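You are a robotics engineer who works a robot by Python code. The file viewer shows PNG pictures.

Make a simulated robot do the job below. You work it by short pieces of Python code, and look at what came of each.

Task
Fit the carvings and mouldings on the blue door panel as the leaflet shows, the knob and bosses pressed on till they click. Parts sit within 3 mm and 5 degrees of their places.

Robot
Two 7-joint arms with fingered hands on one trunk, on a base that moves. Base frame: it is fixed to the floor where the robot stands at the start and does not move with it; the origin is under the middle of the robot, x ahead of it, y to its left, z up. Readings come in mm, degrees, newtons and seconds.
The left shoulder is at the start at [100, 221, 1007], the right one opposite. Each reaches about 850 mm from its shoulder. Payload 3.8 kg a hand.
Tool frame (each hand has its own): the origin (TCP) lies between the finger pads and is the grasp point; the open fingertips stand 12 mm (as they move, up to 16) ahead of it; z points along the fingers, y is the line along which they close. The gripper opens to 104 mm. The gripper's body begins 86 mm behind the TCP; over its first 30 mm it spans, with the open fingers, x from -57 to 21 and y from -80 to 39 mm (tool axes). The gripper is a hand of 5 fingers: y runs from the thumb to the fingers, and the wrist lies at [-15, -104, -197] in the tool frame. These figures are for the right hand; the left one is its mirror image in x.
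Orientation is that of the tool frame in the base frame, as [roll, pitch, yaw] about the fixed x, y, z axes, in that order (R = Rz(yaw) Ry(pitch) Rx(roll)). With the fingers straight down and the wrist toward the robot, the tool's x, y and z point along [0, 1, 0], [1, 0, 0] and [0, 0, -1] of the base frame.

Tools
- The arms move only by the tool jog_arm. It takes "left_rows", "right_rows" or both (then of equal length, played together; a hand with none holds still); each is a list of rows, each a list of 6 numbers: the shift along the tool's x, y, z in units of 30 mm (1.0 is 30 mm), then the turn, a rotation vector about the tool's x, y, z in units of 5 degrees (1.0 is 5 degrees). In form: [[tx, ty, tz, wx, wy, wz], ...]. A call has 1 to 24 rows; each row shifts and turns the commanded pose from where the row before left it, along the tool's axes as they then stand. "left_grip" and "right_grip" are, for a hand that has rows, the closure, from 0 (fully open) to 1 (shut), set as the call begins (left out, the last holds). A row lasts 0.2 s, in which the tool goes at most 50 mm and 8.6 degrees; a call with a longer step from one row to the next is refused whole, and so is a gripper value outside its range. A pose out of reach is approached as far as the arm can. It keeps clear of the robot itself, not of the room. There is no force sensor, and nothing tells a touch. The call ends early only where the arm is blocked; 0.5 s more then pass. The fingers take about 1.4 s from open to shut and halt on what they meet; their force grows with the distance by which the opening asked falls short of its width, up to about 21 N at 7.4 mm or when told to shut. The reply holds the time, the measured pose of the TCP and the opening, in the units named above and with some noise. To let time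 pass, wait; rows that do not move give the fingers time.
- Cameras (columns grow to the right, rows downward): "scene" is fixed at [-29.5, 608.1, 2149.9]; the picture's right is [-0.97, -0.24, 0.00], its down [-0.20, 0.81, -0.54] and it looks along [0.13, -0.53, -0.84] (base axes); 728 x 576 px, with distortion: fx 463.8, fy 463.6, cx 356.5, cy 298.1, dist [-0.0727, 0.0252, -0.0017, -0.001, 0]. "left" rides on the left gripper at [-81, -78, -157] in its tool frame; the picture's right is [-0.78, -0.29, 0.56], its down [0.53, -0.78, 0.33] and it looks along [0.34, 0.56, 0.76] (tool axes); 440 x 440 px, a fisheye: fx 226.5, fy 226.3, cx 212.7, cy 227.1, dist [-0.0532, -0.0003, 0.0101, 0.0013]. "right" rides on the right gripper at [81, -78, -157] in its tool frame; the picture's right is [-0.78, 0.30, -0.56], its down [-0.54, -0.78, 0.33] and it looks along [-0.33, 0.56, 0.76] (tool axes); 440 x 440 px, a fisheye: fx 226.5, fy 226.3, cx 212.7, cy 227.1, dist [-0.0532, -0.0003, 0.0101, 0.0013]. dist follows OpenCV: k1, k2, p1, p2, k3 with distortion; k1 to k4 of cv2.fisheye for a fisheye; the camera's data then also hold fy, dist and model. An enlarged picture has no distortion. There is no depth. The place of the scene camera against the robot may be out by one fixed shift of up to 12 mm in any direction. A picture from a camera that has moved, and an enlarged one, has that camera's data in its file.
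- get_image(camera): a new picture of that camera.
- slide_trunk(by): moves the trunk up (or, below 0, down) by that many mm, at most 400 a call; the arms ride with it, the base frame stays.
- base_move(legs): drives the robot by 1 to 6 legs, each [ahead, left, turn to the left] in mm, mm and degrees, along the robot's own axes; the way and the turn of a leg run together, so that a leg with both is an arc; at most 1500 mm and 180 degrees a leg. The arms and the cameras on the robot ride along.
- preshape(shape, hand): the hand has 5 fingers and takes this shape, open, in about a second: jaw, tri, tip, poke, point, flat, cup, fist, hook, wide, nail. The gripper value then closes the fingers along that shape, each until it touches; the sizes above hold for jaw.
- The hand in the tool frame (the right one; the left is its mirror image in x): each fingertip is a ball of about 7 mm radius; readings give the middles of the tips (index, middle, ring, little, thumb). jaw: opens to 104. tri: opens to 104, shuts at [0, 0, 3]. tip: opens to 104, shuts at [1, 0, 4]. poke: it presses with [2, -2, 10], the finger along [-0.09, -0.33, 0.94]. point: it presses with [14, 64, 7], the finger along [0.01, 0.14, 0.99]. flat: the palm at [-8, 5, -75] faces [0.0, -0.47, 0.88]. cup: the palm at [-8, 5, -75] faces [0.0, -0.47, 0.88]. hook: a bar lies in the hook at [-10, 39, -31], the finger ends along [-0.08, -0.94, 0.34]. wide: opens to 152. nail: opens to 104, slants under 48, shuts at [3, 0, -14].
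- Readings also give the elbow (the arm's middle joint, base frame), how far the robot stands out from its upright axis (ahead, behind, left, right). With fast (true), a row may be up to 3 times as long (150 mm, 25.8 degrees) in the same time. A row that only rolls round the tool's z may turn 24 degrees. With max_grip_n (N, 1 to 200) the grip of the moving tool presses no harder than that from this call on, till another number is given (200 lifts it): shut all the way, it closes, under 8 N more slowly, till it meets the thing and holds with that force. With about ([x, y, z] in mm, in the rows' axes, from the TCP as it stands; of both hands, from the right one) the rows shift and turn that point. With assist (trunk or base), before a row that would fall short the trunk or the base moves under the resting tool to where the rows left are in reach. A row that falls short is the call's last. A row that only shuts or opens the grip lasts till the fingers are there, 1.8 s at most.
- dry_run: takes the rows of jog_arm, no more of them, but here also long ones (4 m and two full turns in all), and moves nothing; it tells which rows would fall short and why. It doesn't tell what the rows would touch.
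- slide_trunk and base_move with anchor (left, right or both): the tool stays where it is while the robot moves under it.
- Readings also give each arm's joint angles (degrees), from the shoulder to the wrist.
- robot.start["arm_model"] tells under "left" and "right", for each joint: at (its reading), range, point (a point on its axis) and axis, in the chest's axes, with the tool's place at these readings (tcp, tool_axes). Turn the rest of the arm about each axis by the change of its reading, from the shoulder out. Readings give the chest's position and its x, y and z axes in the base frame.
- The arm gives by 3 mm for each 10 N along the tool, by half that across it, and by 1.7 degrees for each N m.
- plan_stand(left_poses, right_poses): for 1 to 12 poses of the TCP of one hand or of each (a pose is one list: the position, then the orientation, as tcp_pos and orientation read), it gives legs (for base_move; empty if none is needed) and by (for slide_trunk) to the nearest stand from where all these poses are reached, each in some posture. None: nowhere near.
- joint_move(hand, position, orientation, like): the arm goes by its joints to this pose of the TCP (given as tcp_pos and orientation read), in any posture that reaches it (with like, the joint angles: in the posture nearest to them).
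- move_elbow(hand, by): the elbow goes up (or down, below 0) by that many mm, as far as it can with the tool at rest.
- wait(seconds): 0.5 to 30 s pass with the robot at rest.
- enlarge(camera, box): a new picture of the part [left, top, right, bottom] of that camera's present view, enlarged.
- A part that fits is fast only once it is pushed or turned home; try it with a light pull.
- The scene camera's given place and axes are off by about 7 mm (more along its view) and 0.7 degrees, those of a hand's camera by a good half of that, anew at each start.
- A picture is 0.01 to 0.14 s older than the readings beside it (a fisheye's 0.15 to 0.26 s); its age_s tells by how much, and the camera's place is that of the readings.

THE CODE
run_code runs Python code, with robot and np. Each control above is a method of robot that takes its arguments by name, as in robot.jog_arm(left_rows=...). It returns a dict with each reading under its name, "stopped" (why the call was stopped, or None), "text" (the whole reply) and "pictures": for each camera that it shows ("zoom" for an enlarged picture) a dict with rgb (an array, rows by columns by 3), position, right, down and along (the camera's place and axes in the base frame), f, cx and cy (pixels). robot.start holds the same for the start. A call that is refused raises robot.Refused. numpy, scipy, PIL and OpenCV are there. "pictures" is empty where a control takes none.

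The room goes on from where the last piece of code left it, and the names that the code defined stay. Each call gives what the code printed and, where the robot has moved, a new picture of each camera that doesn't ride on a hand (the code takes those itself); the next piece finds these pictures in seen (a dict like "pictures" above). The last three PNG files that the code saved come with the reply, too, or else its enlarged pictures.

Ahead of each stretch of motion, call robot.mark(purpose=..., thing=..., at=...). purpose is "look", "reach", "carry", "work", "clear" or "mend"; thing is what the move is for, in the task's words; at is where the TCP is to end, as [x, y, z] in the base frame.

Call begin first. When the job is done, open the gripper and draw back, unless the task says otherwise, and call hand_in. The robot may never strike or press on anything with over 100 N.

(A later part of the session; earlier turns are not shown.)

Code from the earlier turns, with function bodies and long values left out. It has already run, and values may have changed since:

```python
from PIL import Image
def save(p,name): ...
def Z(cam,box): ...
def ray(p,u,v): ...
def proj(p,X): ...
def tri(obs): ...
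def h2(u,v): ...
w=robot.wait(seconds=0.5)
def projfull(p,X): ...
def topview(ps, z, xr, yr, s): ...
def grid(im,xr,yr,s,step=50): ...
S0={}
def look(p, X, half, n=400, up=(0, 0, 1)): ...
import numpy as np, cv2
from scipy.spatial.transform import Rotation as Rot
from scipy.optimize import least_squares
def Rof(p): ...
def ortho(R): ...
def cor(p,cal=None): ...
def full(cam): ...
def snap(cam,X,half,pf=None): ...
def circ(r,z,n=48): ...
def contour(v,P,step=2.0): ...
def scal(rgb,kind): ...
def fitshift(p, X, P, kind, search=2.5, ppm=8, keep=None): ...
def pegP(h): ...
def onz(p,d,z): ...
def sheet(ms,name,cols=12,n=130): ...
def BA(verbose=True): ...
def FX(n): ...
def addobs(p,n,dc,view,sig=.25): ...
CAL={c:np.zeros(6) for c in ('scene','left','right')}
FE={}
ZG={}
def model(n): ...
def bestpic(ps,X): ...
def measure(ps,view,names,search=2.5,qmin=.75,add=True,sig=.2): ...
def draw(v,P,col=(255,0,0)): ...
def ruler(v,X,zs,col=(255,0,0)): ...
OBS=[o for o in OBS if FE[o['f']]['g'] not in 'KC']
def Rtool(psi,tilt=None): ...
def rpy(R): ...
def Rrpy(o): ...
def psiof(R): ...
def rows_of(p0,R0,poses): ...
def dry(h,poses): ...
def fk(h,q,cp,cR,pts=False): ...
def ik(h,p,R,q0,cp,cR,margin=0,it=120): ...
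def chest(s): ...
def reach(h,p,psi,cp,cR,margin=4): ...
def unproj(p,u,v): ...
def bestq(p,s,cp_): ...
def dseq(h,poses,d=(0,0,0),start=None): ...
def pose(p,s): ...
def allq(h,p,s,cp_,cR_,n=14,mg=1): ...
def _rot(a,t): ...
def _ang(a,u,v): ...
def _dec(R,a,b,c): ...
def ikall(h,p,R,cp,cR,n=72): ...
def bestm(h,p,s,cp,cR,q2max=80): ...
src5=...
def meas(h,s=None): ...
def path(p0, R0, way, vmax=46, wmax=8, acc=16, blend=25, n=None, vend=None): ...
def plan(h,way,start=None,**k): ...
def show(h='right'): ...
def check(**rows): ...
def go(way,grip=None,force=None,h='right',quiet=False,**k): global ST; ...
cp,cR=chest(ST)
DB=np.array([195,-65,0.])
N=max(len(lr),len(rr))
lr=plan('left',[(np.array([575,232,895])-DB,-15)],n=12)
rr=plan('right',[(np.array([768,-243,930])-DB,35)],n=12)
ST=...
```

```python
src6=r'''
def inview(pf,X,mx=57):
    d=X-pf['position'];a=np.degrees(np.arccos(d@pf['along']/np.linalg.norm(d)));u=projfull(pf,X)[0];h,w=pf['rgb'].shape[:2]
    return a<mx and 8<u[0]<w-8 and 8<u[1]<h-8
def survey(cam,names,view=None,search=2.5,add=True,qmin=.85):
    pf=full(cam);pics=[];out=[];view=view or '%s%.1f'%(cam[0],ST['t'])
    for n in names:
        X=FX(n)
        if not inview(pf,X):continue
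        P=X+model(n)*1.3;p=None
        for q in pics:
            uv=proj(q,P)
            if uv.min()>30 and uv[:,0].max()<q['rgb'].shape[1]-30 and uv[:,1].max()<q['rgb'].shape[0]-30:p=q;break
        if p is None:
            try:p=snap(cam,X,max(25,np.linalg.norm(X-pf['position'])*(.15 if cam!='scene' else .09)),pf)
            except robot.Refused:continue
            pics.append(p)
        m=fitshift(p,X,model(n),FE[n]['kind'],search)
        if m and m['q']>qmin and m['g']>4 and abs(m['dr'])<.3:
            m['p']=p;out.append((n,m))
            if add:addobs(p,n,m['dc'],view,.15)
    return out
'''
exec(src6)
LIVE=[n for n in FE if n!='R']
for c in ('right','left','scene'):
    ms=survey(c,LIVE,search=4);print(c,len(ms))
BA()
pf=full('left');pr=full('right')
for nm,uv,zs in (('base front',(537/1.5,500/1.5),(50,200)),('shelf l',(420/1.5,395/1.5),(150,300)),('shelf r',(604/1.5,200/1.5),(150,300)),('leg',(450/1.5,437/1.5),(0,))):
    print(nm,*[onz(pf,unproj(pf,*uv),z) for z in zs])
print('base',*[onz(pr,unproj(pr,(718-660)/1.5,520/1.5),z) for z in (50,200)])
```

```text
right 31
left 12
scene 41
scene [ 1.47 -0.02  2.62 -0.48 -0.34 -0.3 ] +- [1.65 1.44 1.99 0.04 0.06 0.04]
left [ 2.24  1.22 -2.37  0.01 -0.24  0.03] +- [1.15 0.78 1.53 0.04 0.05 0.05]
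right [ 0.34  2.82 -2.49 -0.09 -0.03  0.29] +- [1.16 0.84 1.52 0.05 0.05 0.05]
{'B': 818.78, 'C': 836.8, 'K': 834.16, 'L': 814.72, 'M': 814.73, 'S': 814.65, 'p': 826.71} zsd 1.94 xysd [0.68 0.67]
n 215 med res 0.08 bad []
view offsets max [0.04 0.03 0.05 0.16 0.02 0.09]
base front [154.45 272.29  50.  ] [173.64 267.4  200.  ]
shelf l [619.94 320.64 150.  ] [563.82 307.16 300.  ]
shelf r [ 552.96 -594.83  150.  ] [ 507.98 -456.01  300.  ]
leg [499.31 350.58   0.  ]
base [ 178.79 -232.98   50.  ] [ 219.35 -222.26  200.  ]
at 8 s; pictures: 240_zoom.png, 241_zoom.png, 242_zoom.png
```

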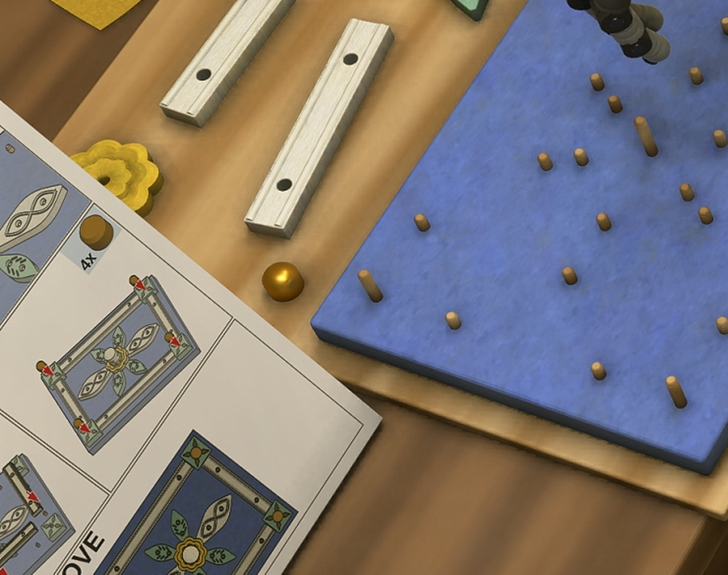

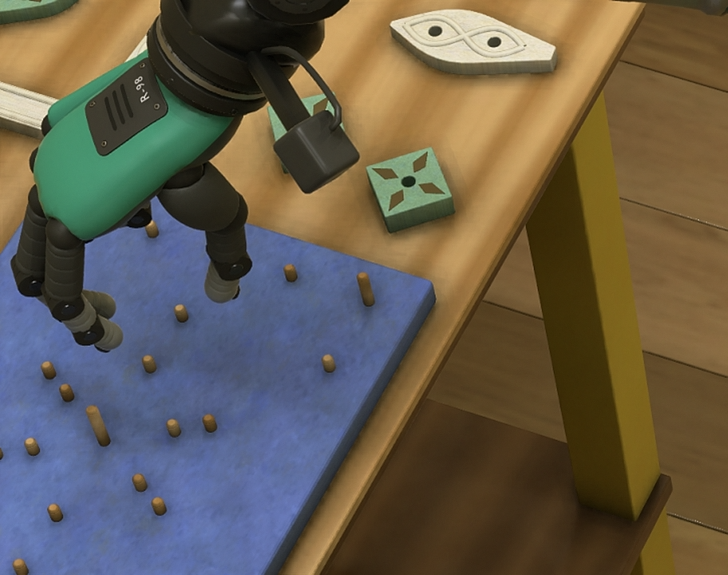

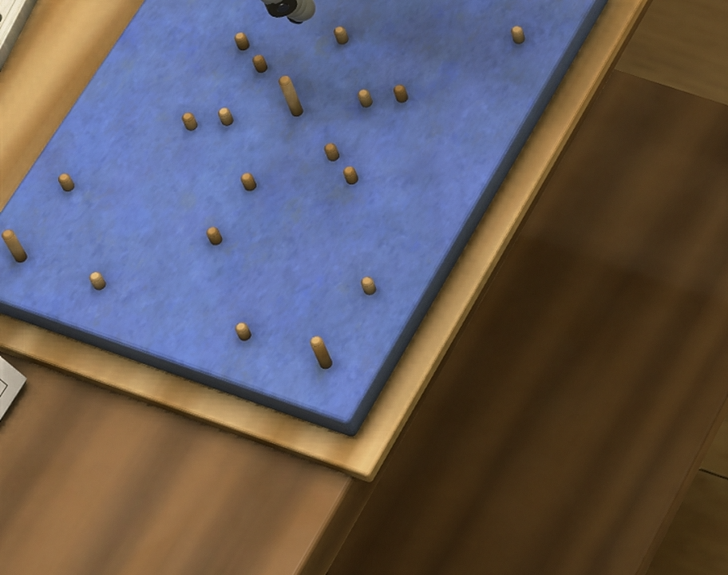

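```python
robot.mark(purpose='reach',thing='first leaf carving',at=[768,-243,930])
ST=robot.base_move(legs=[[195,-65,0]]);show('left');show()
print(ST['chest position'],ST['robot x, y, heading'],ST['stopped'])
for c in ('right','left'):
    ms=survey(c,LIVE,search=6,add=False);print(c,len(ms))
    print([(n,np.round(onz(m['p'],m['d'],FX(n)[2])-FX(n),1)[:2].tolist()) for n,m in ms][::3])
pr=full('right');pf=full('left')
Image.fromarray(np.hstack([pf['rgb'],pr['rgb']])).resize((1320,660),Image.BICUBIC).save('lr.png')
```

```text
t 10.1 left [571.9 234.9 895.9] rpy [179.9, 0.3, 75.2] psi -14.8 open 103.7 q [  81   95 -103  132   49  -38   40] elb [ 220  452 1212] 
   tips [[-5.9, 58.4, 3.2], [11.5, 59.5, 4.2], [27.8, 60.1, -0.7], [43.0, 58.0, -18.7], [0.0, -58.7, 2.5]]
t 10.1 right [ 762.5 -240.3  930.1] rpy [-180.0, 0.1, 125.1] psi 35.1 open 41.3 q [ 42  34 -29  92  52 -73  -9] elb [ 395 -438 1037] 
   tips [[8.4, 27.1, 4.2], [-8.9, 28.5, 3.9], [-24.6, -7.2, -54.7], [-35.8, -7.0, -62.2], [0.2, -28.8, 2.7]]
[178.6, -63.0, 1222.1] [191.8, -64.6, 0.1] None
right 30
[('L1b', [-1.3, 1.4]), ('L3t', [-1.7, -0.3]), ('SAb', [-2.3, 0.3]), ('M1t', [-0.8, 1.8]), ('M3t', [-0.8, 0.2]), ('KFL', [-1.0, 2.8]), ('pFr', [-1.7, 1.6]), ('sLb', [-1.8, 2.8]), ('sRt', [-2.4, 1.8]), ('lFRb', [-1.9, 2.2])]
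left 11
[('M1b', [0.5, -1.3]), ('M2t', [2.0, -2.9]), ('pLf', [-0.9, -0.6]), ('sLt', [-0.6, -1.0])]
at 10 s; pictures: scene, lr.png
```

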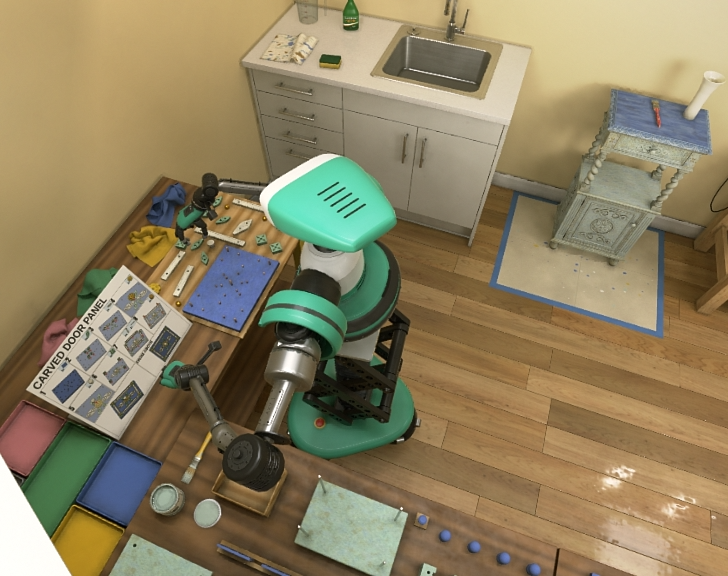

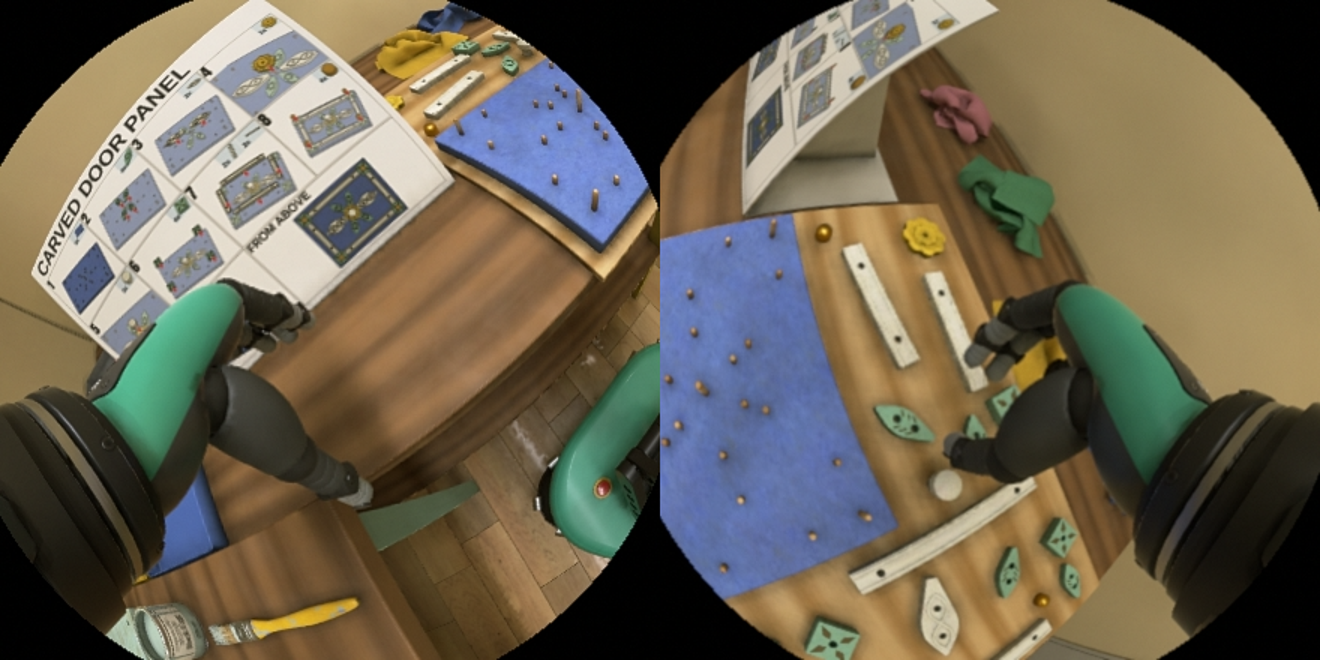

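```python
s=open('lib1.py').read()
i=s.index('def BA(');j=s.index('def FX(')
b=s[i:j]
b=b.replace("n0=len(x0);x0=np.r_[x0,np.zeros(6*len(views))]","old=np.array([o.get('old',False) for o in OBS]);n0=len(x0);x0=np.r_[x0,np.zeros(6*len(views)),0,0,0]")
b=b.replace("x[n0:]","x[n0:-3]")
b=b.replace("X=np.c_[xy,zg[gi]][fi];","X=np.c_[xy,zg[gi]][fi];X=X+old[:,None]*np.c_[x[-3]-np.radians(x[-1])*X[:,1],x[-2]+np.radians(x[-1])*(X[:,0]-190),np.zeros(len(X))];")
b=b.replace("(V[:-1]/vp).ravel()]","(V[:-1]/vp).ravel(),x[-3:]/[4,4,.4]]")
b=b.replace("if views: print('view offsets max',","if views: print('odo',x[-3:],'view offsets max',")
exec(b);open('lib_ba.py','w').write(b)
for o in OBS:o['old']=o['cam']!='scene'
for c in ('right','left'): print(c,len(survey(c,LIVE,search=6)))
BA()
# given extrinsics of the hand cameras
EX={}
for h,p in (('left',S0['left'][0]),('right',S0['right'][0])):
    t,R=meas(h,w);EX[h]=(R.T@(p['g_pos']-t),R.T@p['g_R']);print(h,EX[h][0])
def toolof(p):
    t,R=EX[p['cam']];Rt=p['g_R']@R.T;return p['g_pos']-Rt@t,Rt
for h in ('left','right'):
    t,R=toolof(full(h));print(h,t,rpy(R),ST[h+'_tcp_pos'],ST[h+'_orientation'])
pf=full('left');c=projfull(pf,[720,90,840])[0]
p=Z('left',[190,100,280,185]);Image.fromarray(p['rgb']).resize((880,880),Image.BICUBIC).save('above.png')
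```

```text
right 30
left 11
scene [ 4.83  2.22  2.76 -0.47 -0.4  -0.22] +- [1.42 1.38 1.94 0.03 0.05 0.04]
left [ 2.09  1.88 -3.41  0.03 -0.29  0.04] +- [1.13 0.76 1.51 0.04 0.05 0.05]
right [-0.84  3.11 -3.39  0.02  0.05  0.28] +- [1.14 0.8  1.5  0.04 0.04 0.04]
{'B': 820.74, 'C': 838.49, 'K': 835.85, 'L': 816.83, 'M': 816.85, 'S': 816.58, 'p': 828.43} zsd 1.93 xysd [0.62 0.59]
n 256 med res 0.10 bad []
odo [ 2.01 -2.27  0.08] view offsets max [0.22 0.25 0.37 0.17 0.1  0.1 ]
left [ -81.48  -79.87 -157.98]
right [  82.7  -76.5 -157.3]
left [572.38 234.41 894.16] [179.8    0.31  75.36] [571.9, 234.9, 895.9] [179.9, 0.3, 75.2]
right [ 762.49 -242.13  930.02] [179.88  -0.03 125.15] [762.5, -240.3, 930.1] [-180.0, 0.1, 125.1]
at 10 s; pictures: above.png
```

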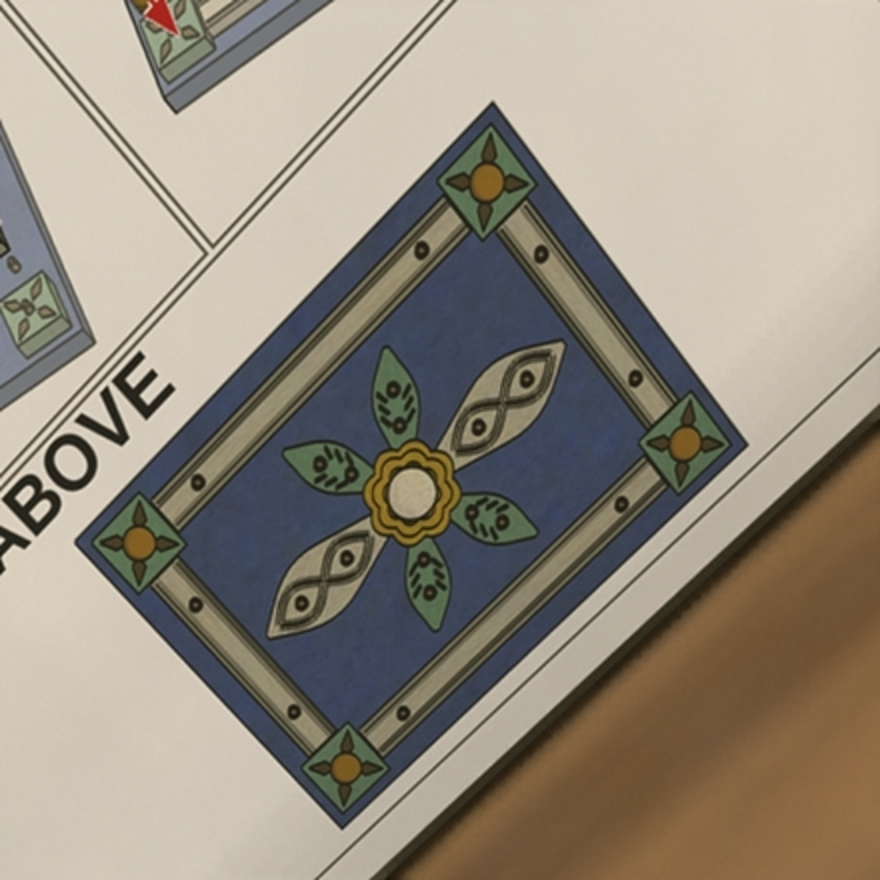

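```python
V={}
for o in OBS:V[o['view']]=o
np.set_printoptions(precision=3)
for k,o in V.items():
    if o['cam']!='scene':
        t,R=toolof(dict(cam=o['cam'],g_pos=o['pos'],g_R=o['R']));print(k,o['pos'],t,rpy(R))
for k in ('l','r'):
    a,b=V[k+'7.8'],V[k+'10.1'];print(k,b['pos']-a['pos'],np.degrees(Rot.from_matrix(b['R']@a['R'].T).as_rotvec()))
for h in ('left','right'):
    print(h,EX[h][1].T)
    p,R=fk(h,ST[h+'_joint angles'],*chest(ST));print(p,rpy(R))
np.set_printoptions(precision=2)
def blank(): Image.fromarray(np.zeros((8,8,3),np.uint8)).save('x.png')
blank()
```

```text
left0 [ 350.7 -109.5 1236.2] [ 430.7  -27.6 1078.5] [179.9  -0.1  90.1]
right0 [ 292.9 -384.6 1263.7] [ 369.4 -467.3 1106.4] [180.   0.  90.]
r7.8 [ 461.9 -156.  1087.2] [ 572.052 -179.102  929.823] [179.946  -0.104 125.232]
l7.8 [ 285.9  240.7 1051.5] [384.003 298.29  893.272] [179.893   0.279  75.217]
r10.1 [ 652.1 -218.8 1087.2] [ 762.491 -242.13   930.024] [179.879  -0.027 125.147]
l10.1 [ 474.2  176.7 1052.3] [572.376 234.407 894.16 ] [179.804   0.306  75.363]
l [188.3 -64.    0.8] [-0.049 -0.08   0.147]
r [190.2 -62.8   0. ] [-0.024 -0.099 -0.084]
left [[-0.775 -0.299  0.556]
 [ 0.537 -0.776  0.331]
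 [ 0.333  0.555  0.763]]
[570.032 235.555 895.722] [179.884   0.26   75.183]
right [[-0.775  0.297 -0.557]
 [-0.535 -0.778  0.33 ]
 [-0.335  0.554  0.762]]
[ 760.619 -240.209  930.154] [179.996   0.113 125.197]
at 10 s; pictures: x.png
```

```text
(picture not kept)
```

```python
b=open('lib_ba.py').read().replace("vp=np.array([.12,.12,.12,.04,.04,.04])","vp=np.array([.7,.7,.7,.1,.1,.1])")
exec(b);open('lib_ba.py','w').write(b)
BA()
def two(n):
    a,b=FX(n+'b'),FX(n+'t');d=b-a;return (a+b)/2,np.degrees(np.arctan2(d[1],d[0])),np.linalg.norm(d)
for n in ('L1','L2','L3','L4','SA','SB','M1','M2','M3','M4','lNR','lNL','lFR','lFL','sL','sR'):print(n,*two(n))
c,a,_=two('L1');u=np.array([np.cos(np.radians(a)),np.sin(np.radians(a)),0])
G=c+1.0*u;G[2]=845
robot.mark(purpose='reach',thing='first leaf carving',at=[float(G[0]),float(G[1]),819])
lr=plan('left',[([590,200,880],-70)]);rr=plan('right',[(G,a-90)],n=len(lr))
if check(left_rows=lr,right_rows=rr):
    ST=robot.jog_arm(left_rows=lr,right_rows=rr);show('left');show();print(G,a-90)
blank()
```

```text
scene [ 0.34  1.49  4.54 -0.49 -0.31 -0.31] +- [2.3  1.86 3.01 0.03 0.07 0.1 ]
left [ 0.95  1.02 -2.2  -0.05 -0.22  0.13] +- [1.42 1.25 1.74 0.08 0.08 0.1 ]
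right [-0.16  1.99 -1.53 -0.06 -0.09  0.26] +- [1.46 1.33 1.76 0.08 0.07 0.1 ]
{'B': 819.73, 'C': 837.65, 'K': 834.95, 'L': 815.73, 'M': 815.75, 'S': 815.66, 'p': 827.59} zsd 2.07 xysd [1.49 1.47]
n 256 med res 0.07 bad []
odo [ 1.74 -1.7   0.01] view offsets max [0.65 0.78 1.08 0.25 0.06 0.12]
L1 [ 763.73 -241.59  815.73] 125.19440017623839 17.980236192127418
L2 [ 818.19 -293.7   815.73] 68.23574753695625 18.00228907482298
L3 [ 772.37 -429.87  815.73] -135.14360124861383 18.01382501176114
L4 [ 833.19 -513.9   815.73] 80.13321878501114 18.018501340171433
SA [ 682.44 -419.45  815.66] -116.14614181611762 34.04922135555929
SB [ 532.62 -455.86  815.66] 1.0418121943885312 34.107277890588435
M1 [ 793.86 -130.91  815.75] -88.48484672724994 81.07361012246436
M2 [ 860.17 -183.27  815.75] -96.50219200900177 81.1093212919014
M3 [ 751.14 -349.63  815.75] -6.2489519215616 161.38147135765783
M4 [ 668.02 -522.47  815.75] -6.158247251185985 161.29693805892921
lNR [ 575.21 -169.84  827.59] -156.23516785073016 17.989378287735974
lNL [ 579.96 -126.02  827.59] 143.7082278039051 17.930162946795168
lFR [ 651.01 -178.03  827.59] -36.177664088117965 18.037190852447228
lFL [ 655.74 -134.22  827.59] 23.882356845674963 17.98164908848053
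sL [622.38 -87.36 827.59] 83.79779448382355 33.988454283765165
sR [ 608.47 -216.75  827.59] -96.17704498119375 34.0195313497985
t 12.4 left [590.3 198.7 879.7] rpy [-179.9, -0.1, 20.0] psi -70.0 open 103.7 q [ 78  81 -96 110 111 -44 -56] elb [ 293  442 1196] 
   tips [[-5.9, 58.4, 3.2], [11.5, 59.5, 4.2], [27.8, 60.1, -0.7], [43.0, 58.0, -18.7], [0.0, -58.7, 2.5]]
t 12.4 right [ 762.5 -242.8  844.9] rpy [-180.0, 0.1, 125.1] psi 35.1 open 41.3 q [ 36  32 -31  84  49 -62 -13] elb [ 379 -427 1013] 
   tips [[8.4, 27.1, 4.2], [-8.9, 28.5, 3.9], [-24.6, -7.2, -54.7], [-35.8, -7.0, -62.2], [0.2, -28.8, 2.7]]
[ 763.16 -240.77  845.  ] 35.19440017623839
at 12 s; pictures: scene, x.png
```

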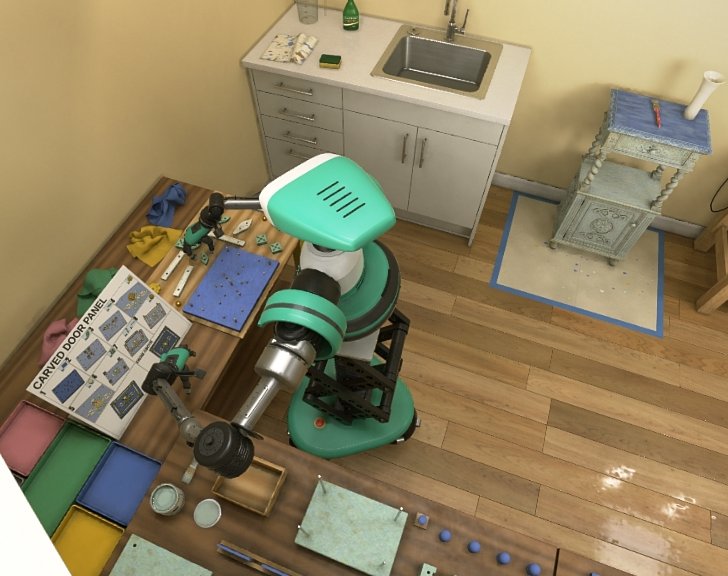

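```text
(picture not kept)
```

```python
for c in ('right','left'): print(c,len(survey(c,LIVE,search=4)))
BA()
src7=r'''
DV={c:np.zeros(6) for c in ('scene','left','right')}
def cor(p):
    if 'g_pos' not in p:
        p['g_pos']=np.array(p['position'],float);p['g_R']=ortho(Rof(p))
    d=CAL[p['cam']]+DV[p['cam']];R=p['g_R']@Rot.from_rotvec(np.radians(d[3:])).as_matrix()
    p['position']=p['g_pos']+p['g_R']@d[:3];p['right'],p['down'],p['along']=R.T
    return p
def loc(cam,names=None,search=3,verbose=True):
    DV[cam]=np.zeros(6)
    ms=survey(cam,names or LIVE,search=search,add=False)
    if len(ms)<3:print(cam,'loc: only',len(ms));return full(cam),ms
    p=ms[0][1]['p'];X=np.array([FX(n) for n,m in ms]);dc=np.array([m['dc'] for n,m in ms])
    def rr(d):
        d=d+CAL[cam];Xc=Rot.from_rotvec(-np.radians(d[3:])).apply((X-p['g_pos'])@p['g_R']-d[:3]);return np.cross(Xc,dc)
    def res(d):
        r=rr(d).ravel()/.15;return np.r_[np.sign(r)*np.sqrt(4*np.log1p(r*r/4)),d/([.8,.8,.8,.12,.12,.12] if cam!='scene' else [.2,.2,.2,.02,.02,.02])]
    r0=least_squares(lambda d:np.r_[rr(d).ravel()/.5,d/[.8,.8,.8,.12,.12,.12]],np.zeros(6),loss='soft_l1')
    r=least_squares(res,r0.x);DV[cam]=r.x;e=np.linalg.norm(rr(r.x),axis=1)
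    if verbose:print(cam,'n',len(ms),'dv',r.x,'res %.2f'%np.median(e),[(n,round(float(a),1)) for (n,m),a in zip(ms,e) if a>.6])
    for n,m in ms:cor(m['p'])
    return full(cam),ms
'''
exec(src7)
PF={}
for c in ('right','left','scene'):PF[c],_=loc(c)
def ball(v,X,r=7,col=(255,0,0)):
    q=proj(v,X);rr=r*v['f']/((X-v['position'])@v['along'])
    for t in np.linspace(0,2*np.pi,40):
        cv2.circle(v['rgb'],(int(round(q[0]+rr*np.cos(t))),int(round(q[1]+rr*np.sin(t)))),1,col,-1)
t,R=meas('right');tips=t+np.array(ST['right_fingertips'])@R.T
VV=[]
for c in ('right','left','scene'):
    v=look(snap(c,t,60,PF[c]),t,45,600);VV.append(v)
    for i in (0,1,4):ball(v,tips[i])
Image.fromarray(np.hstack([v['rgb'] for v in VV])).save('det.png')
```

```text
right 25
left 38
scene [ 1.97  0.82  4.02 -0.48 -0.31 -0.29] +- [1.88 1.65 2.8  0.03 0.07 0.1 ]
left [ 2.16  1.93 -3.33 -0.08 -0.26  0.02] +- [1.22 0.94 1.57 0.08 0.07 0.09]
right [-0.58  3.19 -3.13 -0.04 -0.06  0.21] +- [1.31 1.11 1.64 0.08 0.06 0.09]
{'B': 819.53, 'C': 837.54, 'K': 834.75, 'L': 815.5, 'M': 815.55, 'S': 815.47, 'p': 827.36} zsd 2.02 xysd [1.18 1.15]
n 319 med res 0.07 bad []
odo [ 0.91 -0.93  0.07] view offsets max [0.6  1.34 2.27 0.24 0.07 0.24]
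right n 25 dv [-0.61 -0.51 -2.27  0.01  0.06 -0.07] res 0.06 []
left n 39 dv [-0.07  0.86 -0.43 -0.1  -0.04 -0.24] res 0.12 []
scene n 38 dv [-0.02 -0.04  0.   -0.    0.    0.  ] res 0.07 []
at 12 s; pictures: det.png
```

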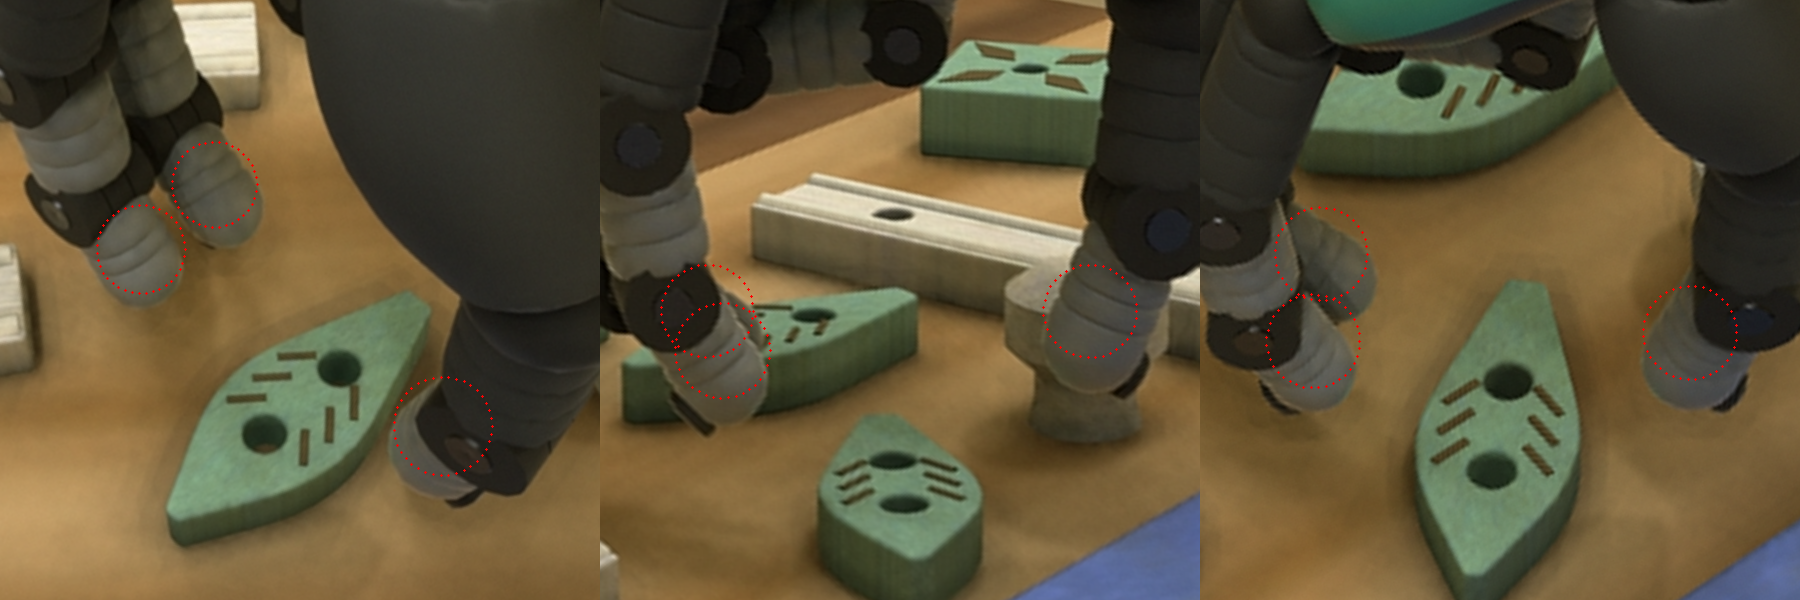

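```python
obsT={0:[(0,140,263),(1,123,380),(2,112,366)],1:[(0,221,206),(2,133,279)],4:[(0,440,449),(1,492,346),(2,492,361)]}
offs=[]
for i,o in obsT.items():
    X,e=tri([(VV[k],u,v) for k,u,v in o]);print(i,X,e,X-tips[i]);offs.append(X-tips[i])
Xn,e=tri([(VV[1],111,434),(VV[2],97,413)]);print('nail',Xn,e)
Xn,e=tri([(VV[1],530,398),(VV[2],524,411),(VV[0],456,505)]);print('thumb nail',Xn,e)
pr=PF['right'];print('cam in tool (reading)',R.T@(pr['position']-t))
print('tool from given cam',toolof(pr)[0],rpy(toolof(pr)[1]))
blank()
```

```text
0 [ 779.7  -219.79  836.31] [0.7, 0.2, 0.5] [-0.15  0.56 -4.37]
1 [ 789.26 -234.34  836.65] [0.5, 0.5] [-1.68 -0.64 -4.36]
4 [ 738.16 -259.06  836.65] [0.1, 0.1, 0.2] [-0.66  0.14 -5.55]
nail [ 778.79 -215.42  829.27] [0.1, 0.1]
thumb nail [ 732.61 -260.65  828.68] [0.2, 0.5, 0.4]
cam in tool (reading) [  82.49  -81.52 -158.2 ]
tool from given cam [ 763.71 -243.02  843.14] [179.85  -0.11 125.14]
at 12 s; pictures: x.png
```

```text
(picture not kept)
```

```python
t_true=t+np.array([-0.6,0.1,-4.7])
Rrel=EX['right'][1]@Rot.from_rotvec(np.radians(CAL['right'][3:])).as_matrix()
Rt=Rof(pr)@Rrel.T
HE=(Rt.T@(pr['position']-t_true),Rrel);print(HE[0],rpy(Rt))
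src8=r'''
def toolcam(p):
    Rt=Rof(p)@HE[1].T;return p['position']-Rt@HE[0],Rt
def here(names=None,verbose=True):
    global TP
    PF['right'],ms=loc('right',names,verbose=verbose);n=toolcam(PF['right'])
    if verbose:print('  tool',n[0],'rpy',rpy(n[1]),'psi %.2f'%psiof(n[1]),'off plan',n[0]-TP[0],np.degrees(Rot.from_matrix(n[1]@TP[1].T).as_rotvec()))
    TP=n;return ms
def jog(rows,grip=None,force=None):
    global ST
    for i in range(0,len(rows),24):
        a={'right_rows':rows[i:i+24]}
        if not check(**a): raise RuntimeError('would fall short')
        if grip is not None:a['right_grip']=float(grip)
        if force is not None:a['max_grip_n']=force
        ST=robot.jog_arm(**a)
        if ST['stopped']:show();raise RuntimeError(ST['text'])
def mv(way,grip=None,force=None,quiet=False,**k):
    global TP
    ps=path(*TP,way,**k);jog(rows_of(*TP,ps),grip,force);TP=ps[-1]
    if not quiet:show()
def grip(g,force=None):
    jog([[0.]*6],g,force);print('open',ST['right_opening'],'tips',[ST['right_fingertips'][i] for i in (0,1,4)],'tcp',ST['right_tcp_pos'])
def mark(purpose,thing,at): robot.mark(purpose=purpose,thing=thing,at=[round(float(a),1) for a in at])
def U(a): return np.array([np.cos(np.radians(a)),np.sin(np.radians(a)),0])
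def views(X,half=45,cams=('right','left','scene'),n=500,name='det.png',pts=None):
    out=[]
    for c in cams:
        pf=full(c)
        if not inview(pf,np.asarray(X,float),63):continue
        v=look(snap(c,X,half*1.3,pf),X,half,n)
        if pts is not None:draw(v,pts)
        out.append(v)
    if name:Image.fromarray(np.hstack([v['rgb'] for v in out])).save(name)
    return out
'''
exec(src8)
TP=(t_true,Rt);ZB=ZG['L']-10;ZP=ZG['p']-4.5;print(ZB,ZP)
c,a,_=two('L1');G=c+0.5*U(a);G[2]=ZB+11.4
mark('reach','first leaf carving',G)
mv([(G,a-90)],acc=8)
here()
views(G,40)
```

```text
[  82.53  -80.53 -162.93] [179.84  -0.03 125.17]
805.5035285847625 822.8576284393367
t 13.3 right [ 763.9 -242.5  822.3] rpy [-180.0, 0.1, 125.1] psi 35.1 open 41.3 q [ 35  30 -32  82  49 -60 -15] elb [ 377 -419 1012] 
   tips [[8.4, 27.1, 4.2], [-9.4, 26.9, 3.9], [-24.6, -7.2, -54.7], [-35.8, -7.0, -62.2], [0.2, -28.8, 2.7]]
right n 22 dv [ 0.66 -1.77 -3.98 -0.02  0.09 -0.09] res 0.05 []
  tool [ 762.24 -242.42  820.81] rpy [179.88  -0.01 125.2 ] psi 35.20 off plan [-0.52  0.53  3.9 ] [ 0.08 -0.09 -0.  ]
at 13 s; pictures: scene, det.png
```

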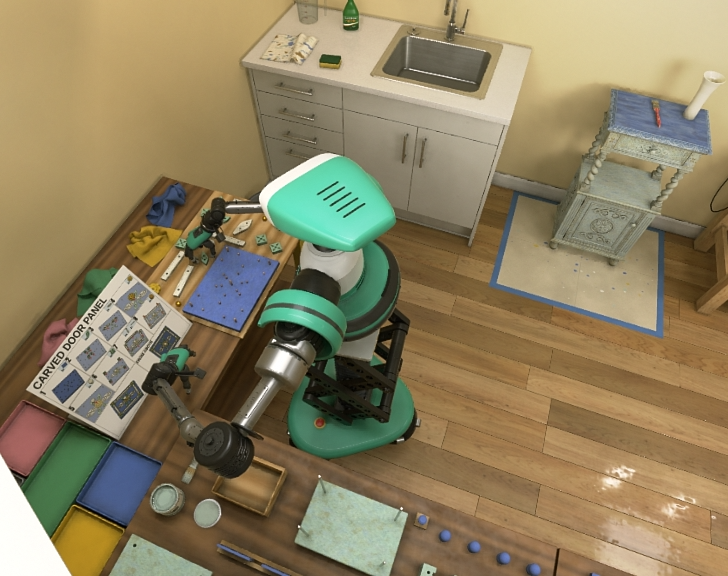

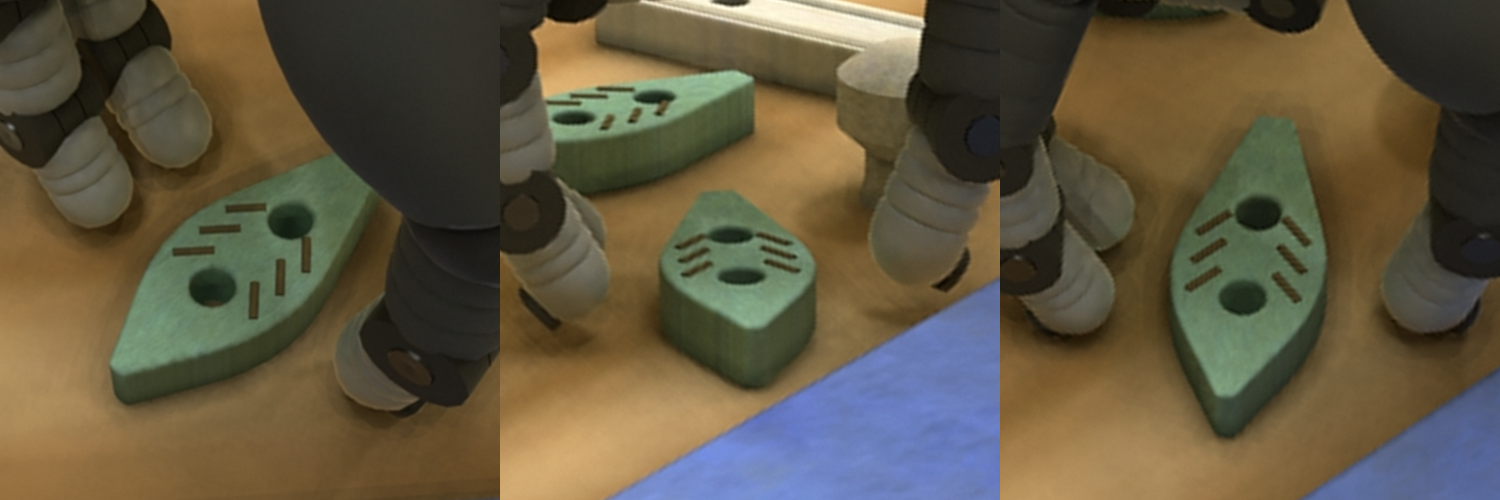

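```python
ST=robot.wait(seconds=0.5);show()
here();PF['left'],_=loc('left')
tips=TP[0]+np.array(ST['right_fingertips'])@TP[1].T
VV=views(G,40,name=None,n=600)
for v in VV:
    for i in (0,1,4):ball(v,tips[i])
Image.fromarray(np.hstack([v['rgb'] for v in VV])).save('det.png')
```

```text
t 13.8 right [ 763.7 -242.4  822.3] rpy [-180.0, 0.1, 125.1] psi 35.1 open 41.3 q [ 35  30 -32  82  49 -60 -15] elb [ 377 -419 1012] 
   tips [[8.4, 27.1, 4.2], [-9.3, 27.6, 3.9], [-24.6, -7.2, -54.7], [-35.8, -7.0, -62.2], [0.2, -28.8, 2.7]]
right n 22 dv [-1.73 -0.25 -0.48 -0.    0.12 -0.07] res 0.05 []
  tool [ 762.34 -242.51  816.33] rpy [179.82   0.02 125.17] psi 35.17 off plan [ 0.09 -0.09 -4.47] [ 0.02 -0.07 -0.04]
left n 40 dv [-0.06  0.84  0.12  0.04  0.02 -0.03] res 0.12 []
at 14 s; pictures: scene, det.png
```

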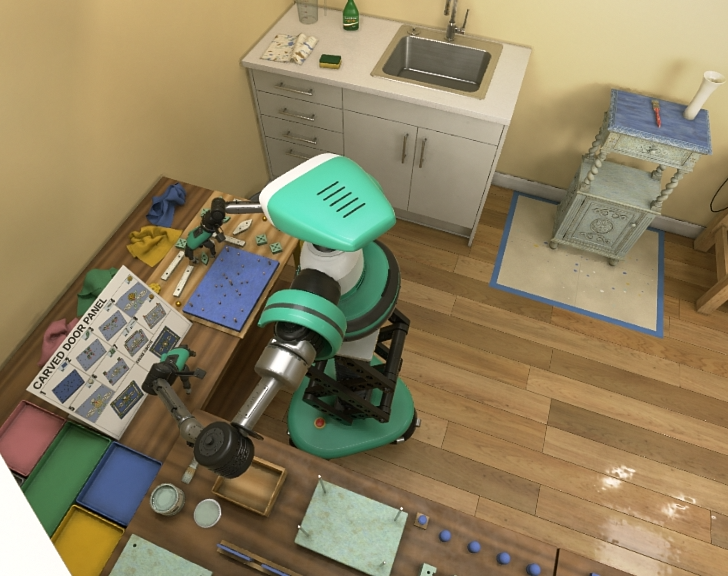

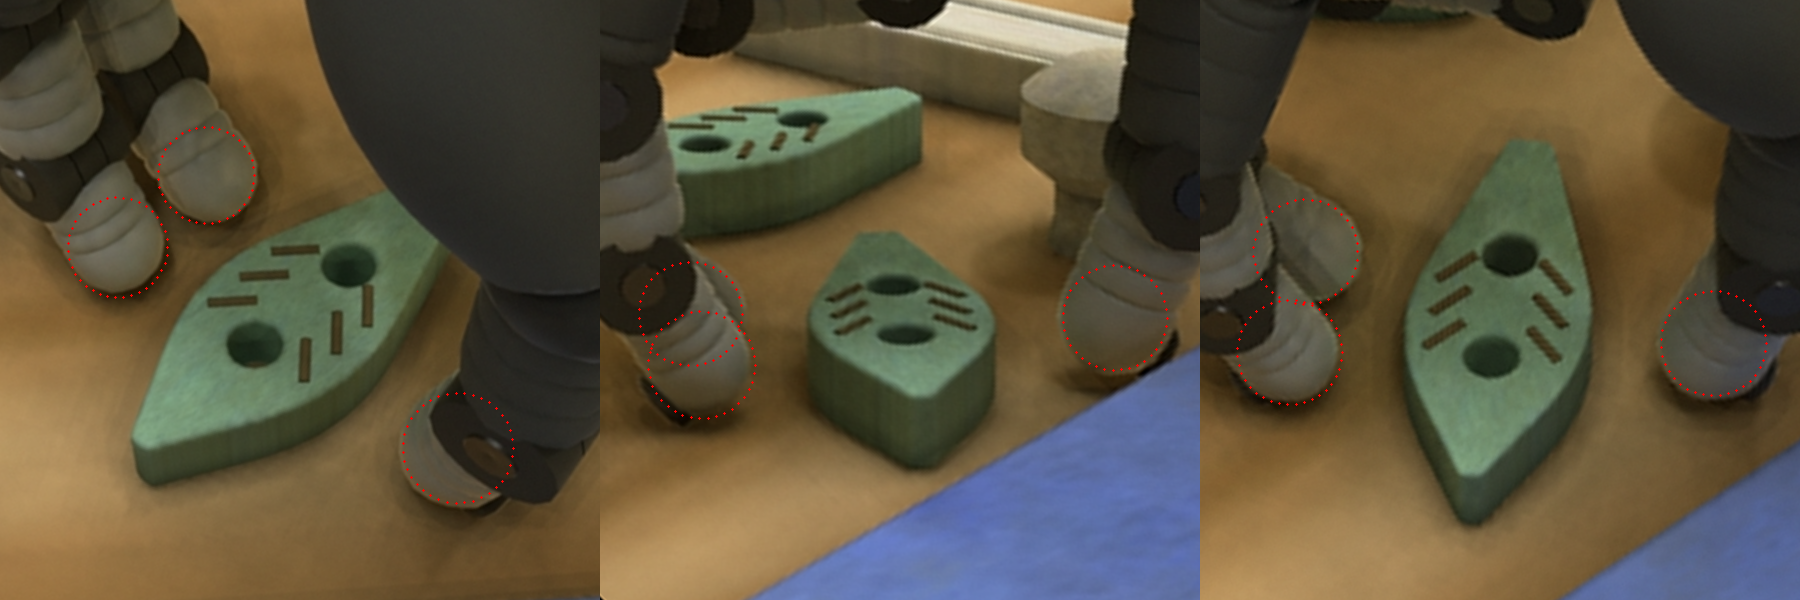

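```python
for n in ('L1b','L1t'):LIVE.remove(n)
grip(1.0,8)
here()
src9=r'''
def holes(cam,Xs,search=3,half=None):
    pf=full(cam);c=np.mean(Xs,0);out=[]
    for X in Xs:
        if not inview(pf,X,62):out.append(None);continue
        p=snap(cam,X,max(22,np.linalg.norm(X-pf['position'])*(.13 if cam!='scene' else .08)),pf)
        m=fitshift(p,X,circ(3.75,0),'hole',search)
        if m:m['p']=p
        out.append(m if m and m['q']>.6 and m['g']>3 and abs(m['dr'])<.45 else None)
    return out
def trid(ms):
    M=np.zeros((3,3));b=np.zeros(3);L=[]
    for m in ms:
        Q=np.eye(3)-np.outer(m['d'],m['d']);o=m['p']['position'];w={'right':4,'left':2,'scene':1}[m['p']['cam']];M+=w*Q;b+=w*Q@o;L.append((Q,o))
    X=np.linalg.solve(M,b);return X,np.array([np.linalg.norm(Q@(X-o)) for Q,o in L])
def findholes(Xs,search=3,cams=('right','left','scene')):
    R={c:holes(c,Xs,search) for c in cams};out=[]
    for i,X in enumerate(Xs):
        ms=[R[c][i] for c in cams if R[c][i]]
        s=' '.join('%s%s q%.2f'%(m['p']['cam'][0],np.round((onz(m['p'],m['d'],X[2])-X)[:2],1),m['q']) for m in ms)
        if len(ms)>=2:Y,e=trid(ms)
        elif ms:Y,e=onz(ms[0]['p'],ms[0]['d'],X[2]),None
        else:Y,e=None,None
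        print('  hole',i,Y,'moved',None if Y is None else Y-X,'res',e,'|',s);out.append(Y)
    return out
def intool(Xs): return np.array([TP[1].T@(X-TP[0]) for X in Xs])
def inworld(H,T=None):
    T=T or TP;return T[0]+np.asarray(H)@T[1].T
'''
exec(src9)
Y=findholes([FX('L1b'),FX('L1t')]);HT=intool(Y);print(HT)
views(G,40)
```

```text
open 26.7 tips [[8.3, 20.0, 4.3], [-9.5, 19.6, 4.3], [1.0, -22.6, 4.0]] tcp [763.5, -242.5, 822.5]
right n 20 dv [-1.8  -0.1  -0.35  0.01  0.13 -0.06] res 0.05 []
  tool [ 762.03 -242.58  816.53] rpy [179.89   0.   125.17] psi 35.17 off plan [-0.3  -0.07  0.2 ] [-0.03  0.07  0.  ]
  hole 0 [ 767.96 -250.86  815.65] moved [-0.28 -0.15  0.15] res [0.13 0.33 1.13] | r[-0.1 -0.1] q0.85 l[ 0.1 -0.1] q0.93 s[-1. -1.] q0.96
  hole 1 [ 757.38 -236.07  815.68] moved [-0.47 -0.09  0.17] res [0.22 0.48 1.77] | r[-0.1  0. ] q1.00 l[ 0. -0.] q1.00 s[-2. -1.] q1.00
[[-10.19   0.07   0.88]
 [  8.    -0.06   0.85]]
at 15 s; pictures: scene, det.png
```

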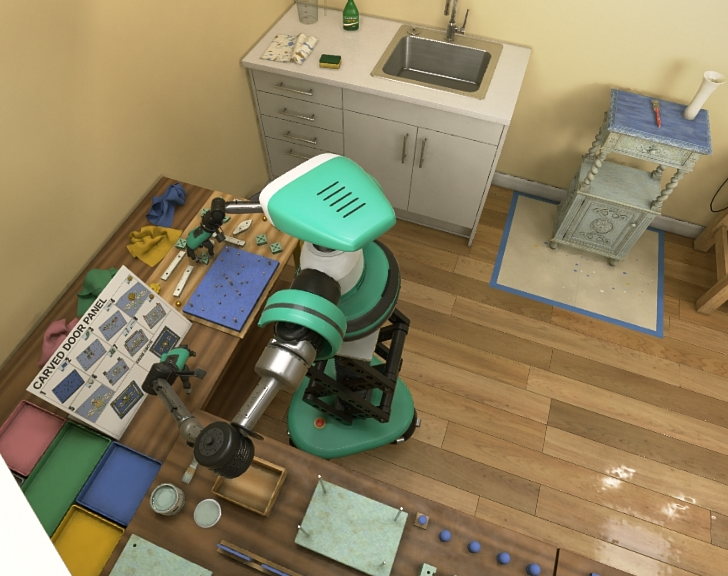

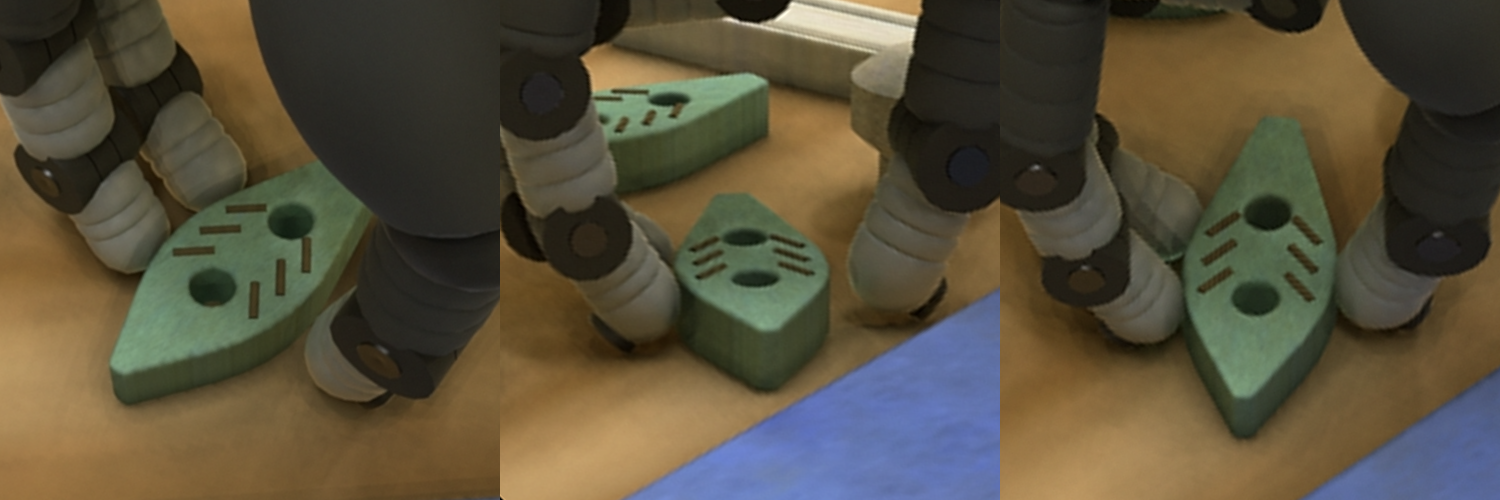

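```python
ST=robot.wait(seconds=0.5);show()
here()
Y=findholes([FX('L1b'),FX('L1t')]);HT=intool(Y);print(HT)
views(G,40)
```

```text
t 15.2 right [ 763.6 -242.4  822.2] rpy [-179.9, 0.1, 125.1] psi 35.1 open 19.9 q [ 35  30 -32  82  49 -60 -15] elb [ 377 -419 1012] 
   tips [[9.2, 14.4, 4.0], [-8.0, 14.8, 3.5], [-24.7, -6.6, -58.2], [-36.1, -7.7, -64.6], [0.3, -18.6, 2.8]]
right n 20 dv [-1.41 -0.72 -0.71  0.02  0.16 -0.07] res 0.05 []
  tool [ 762.5  -242.16  816.9 ] rpy [179.84   0.01 125.17] psi 35.17 off plan [0.46 0.42 0.37] [ 0.02 -0.04  0.  ]
  hole 0 [ 766.66 -252.2   815.49] moved [-1.58 -1.48 -0.01] res [0.25 0.21 1.17] | r[-1.9 -1.5] q0.85 l[-1.5 -1.9] q0.94 s[-0.5 -1. ] q0.96
  hole 1 [ 755.51 -237.72  815.45] moved [-2.34 -1.74 -0.05] res [0.23 0.19 0.87] | r[-2.6 -1.8] q1.00 l[-2.2 -2.1] q1.00 s[-1.6 -1.2] q1.00
[[-10.6   -2.38   1.4 ]
 [  7.66  -3.16   1.44]]
at 15 s; pictures: scene, det.png
```

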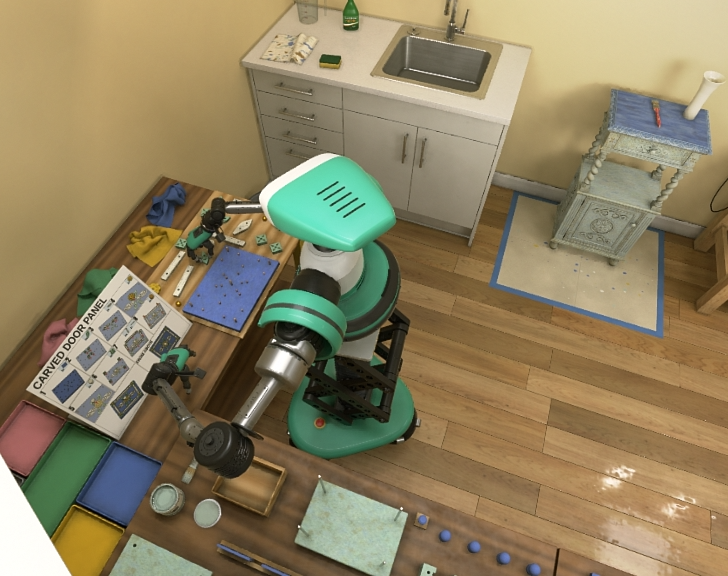

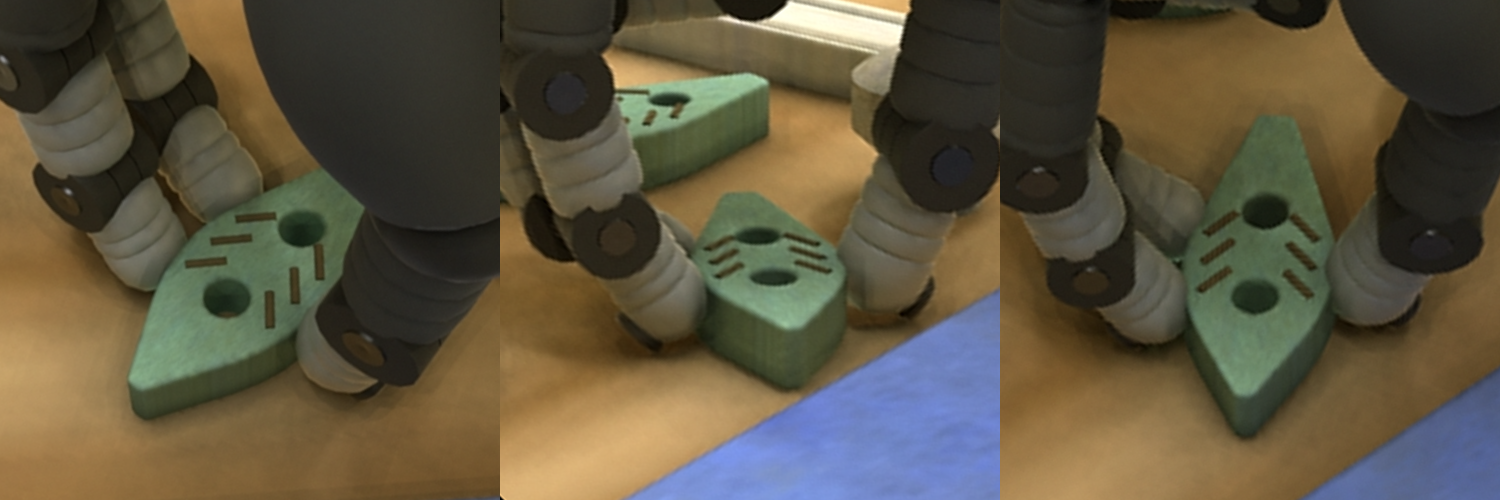

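```python
src10=r'''
ZR=[[0.]*6]
def mv(way,grip=None,force=None,quiet=True,settle=2,**k):
    global TP
    ps=path(*TP,way,**k);jog(rows_of(*TP,ps)+ZR*settle,grip,force);TP=ps[-1]
    if not quiet:show()
def grip(g,force=None,n=1):
    jog(ZR*n,g,force);print('open',ST['right_opening'],'tips',[ST['right_fingertips'][i] for i in (0,1,4)],'tcp',ST['right_tcp_pos'])
def wrap(a): return (a+180)%360-180
def fitpose(HT,T,ztop,near,level=False):
    # tool pose that brings the holes HT (tool frame) over the pegs T, their top at ztop
    HT=np.asarray(HT);T=np.asarray(T,float);d=(HT[1]-HT[0])@Rtool(0).T;e=T[1]-T[0]
    psi=np.degrees(np.arctan2(e[1],e[0])-np.arctan2(d[1],d[0]));psi=near+wrap(psi-near);R=Rtool(psi)
    if level:
        d=R@(HT[1]-HT[0]);d/=np.linalg.norm(d);h=np.r_[d[:2],0];h/=np.linalg.norm(h);R=Rot.from_rotvec(np.cross(d,h)).as_matrix()@R
    c=T.mean(0);c[2]=ztop
    return c-R@HT.mean(0),(R if level else psi)
def pegs(n): return np.array([FX(n+'b'),FX(n+'t')])
def up(p,z): return np.array([p[0],p[1],z],float)
'''
exec(src10)
T=pegs('lNR');P_,psi=fitpose(HT,T,ZP+10+12,110);print(P_,psi)
mark('carry','first leaf carving',P_-[0,0,12])
mv([(up(TP[0],876),psiof(TP[1])),(up(P_,876),psi),(P_,psi)],force=8,quiet=False)
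here();PF['left'],_=loc('left')
Y=findholes(inworld(HT));print('to pegs',np.array(Y)-T, 'HT',intool(Y))
views(T.mean(0)+[0,0,10],40)
```

```text
[ 571.98 -169.39  846.28] 111.26767882339175
t 18.6 right [ 573.5 -171.2  851.1] rpy [-179.7, -0.3, -158.9] psi 111.1 open 19.3 q [ 32  38 -40 101  81 -87 -70] elb [ 353 -444 1015] 
   tips [[9.2, 14.4, 4.0], [-10.0, 14.7, 3.9], [-25.3, -5.2, -64.9], [-37.3, -5.5, -71.1], [0.3, -18.6, 2.8]]
right n 13 dv [-1.55 -4.12 -1.85  0.09  0.03  0.01] res 0.06 []
  tool [ 571.05 -170.92  845.59] rpy [-179.97   -0.33 -158.89] psi 111.11 off plan [-0.92 -1.53 -0.68] [-0.15  0.29 -0.16]
left n 33 dv [ 0.16  0.71  0.27  0.03 -0.   -0.04] res 0.06 []
  hole 0 [ 581.67 -167.4   844.13] moved [-0.12  1.92  0.  ] res None | r[-0.1  1.9] q0.84
  hole 1 [ 565.05 -174.27  844.2 ] moved [0.01 2.36 0.  ] res None | r[0.  2.4] q0.98
to pegs [[-0.93  0.41 16.77]
 [-1.05  0.79 16.84]] HT [[-11.18  -0.54   1.4 ]
 [  6.8   -0.96   1.43]]
at 19 s; pictures: scene, det.png
```

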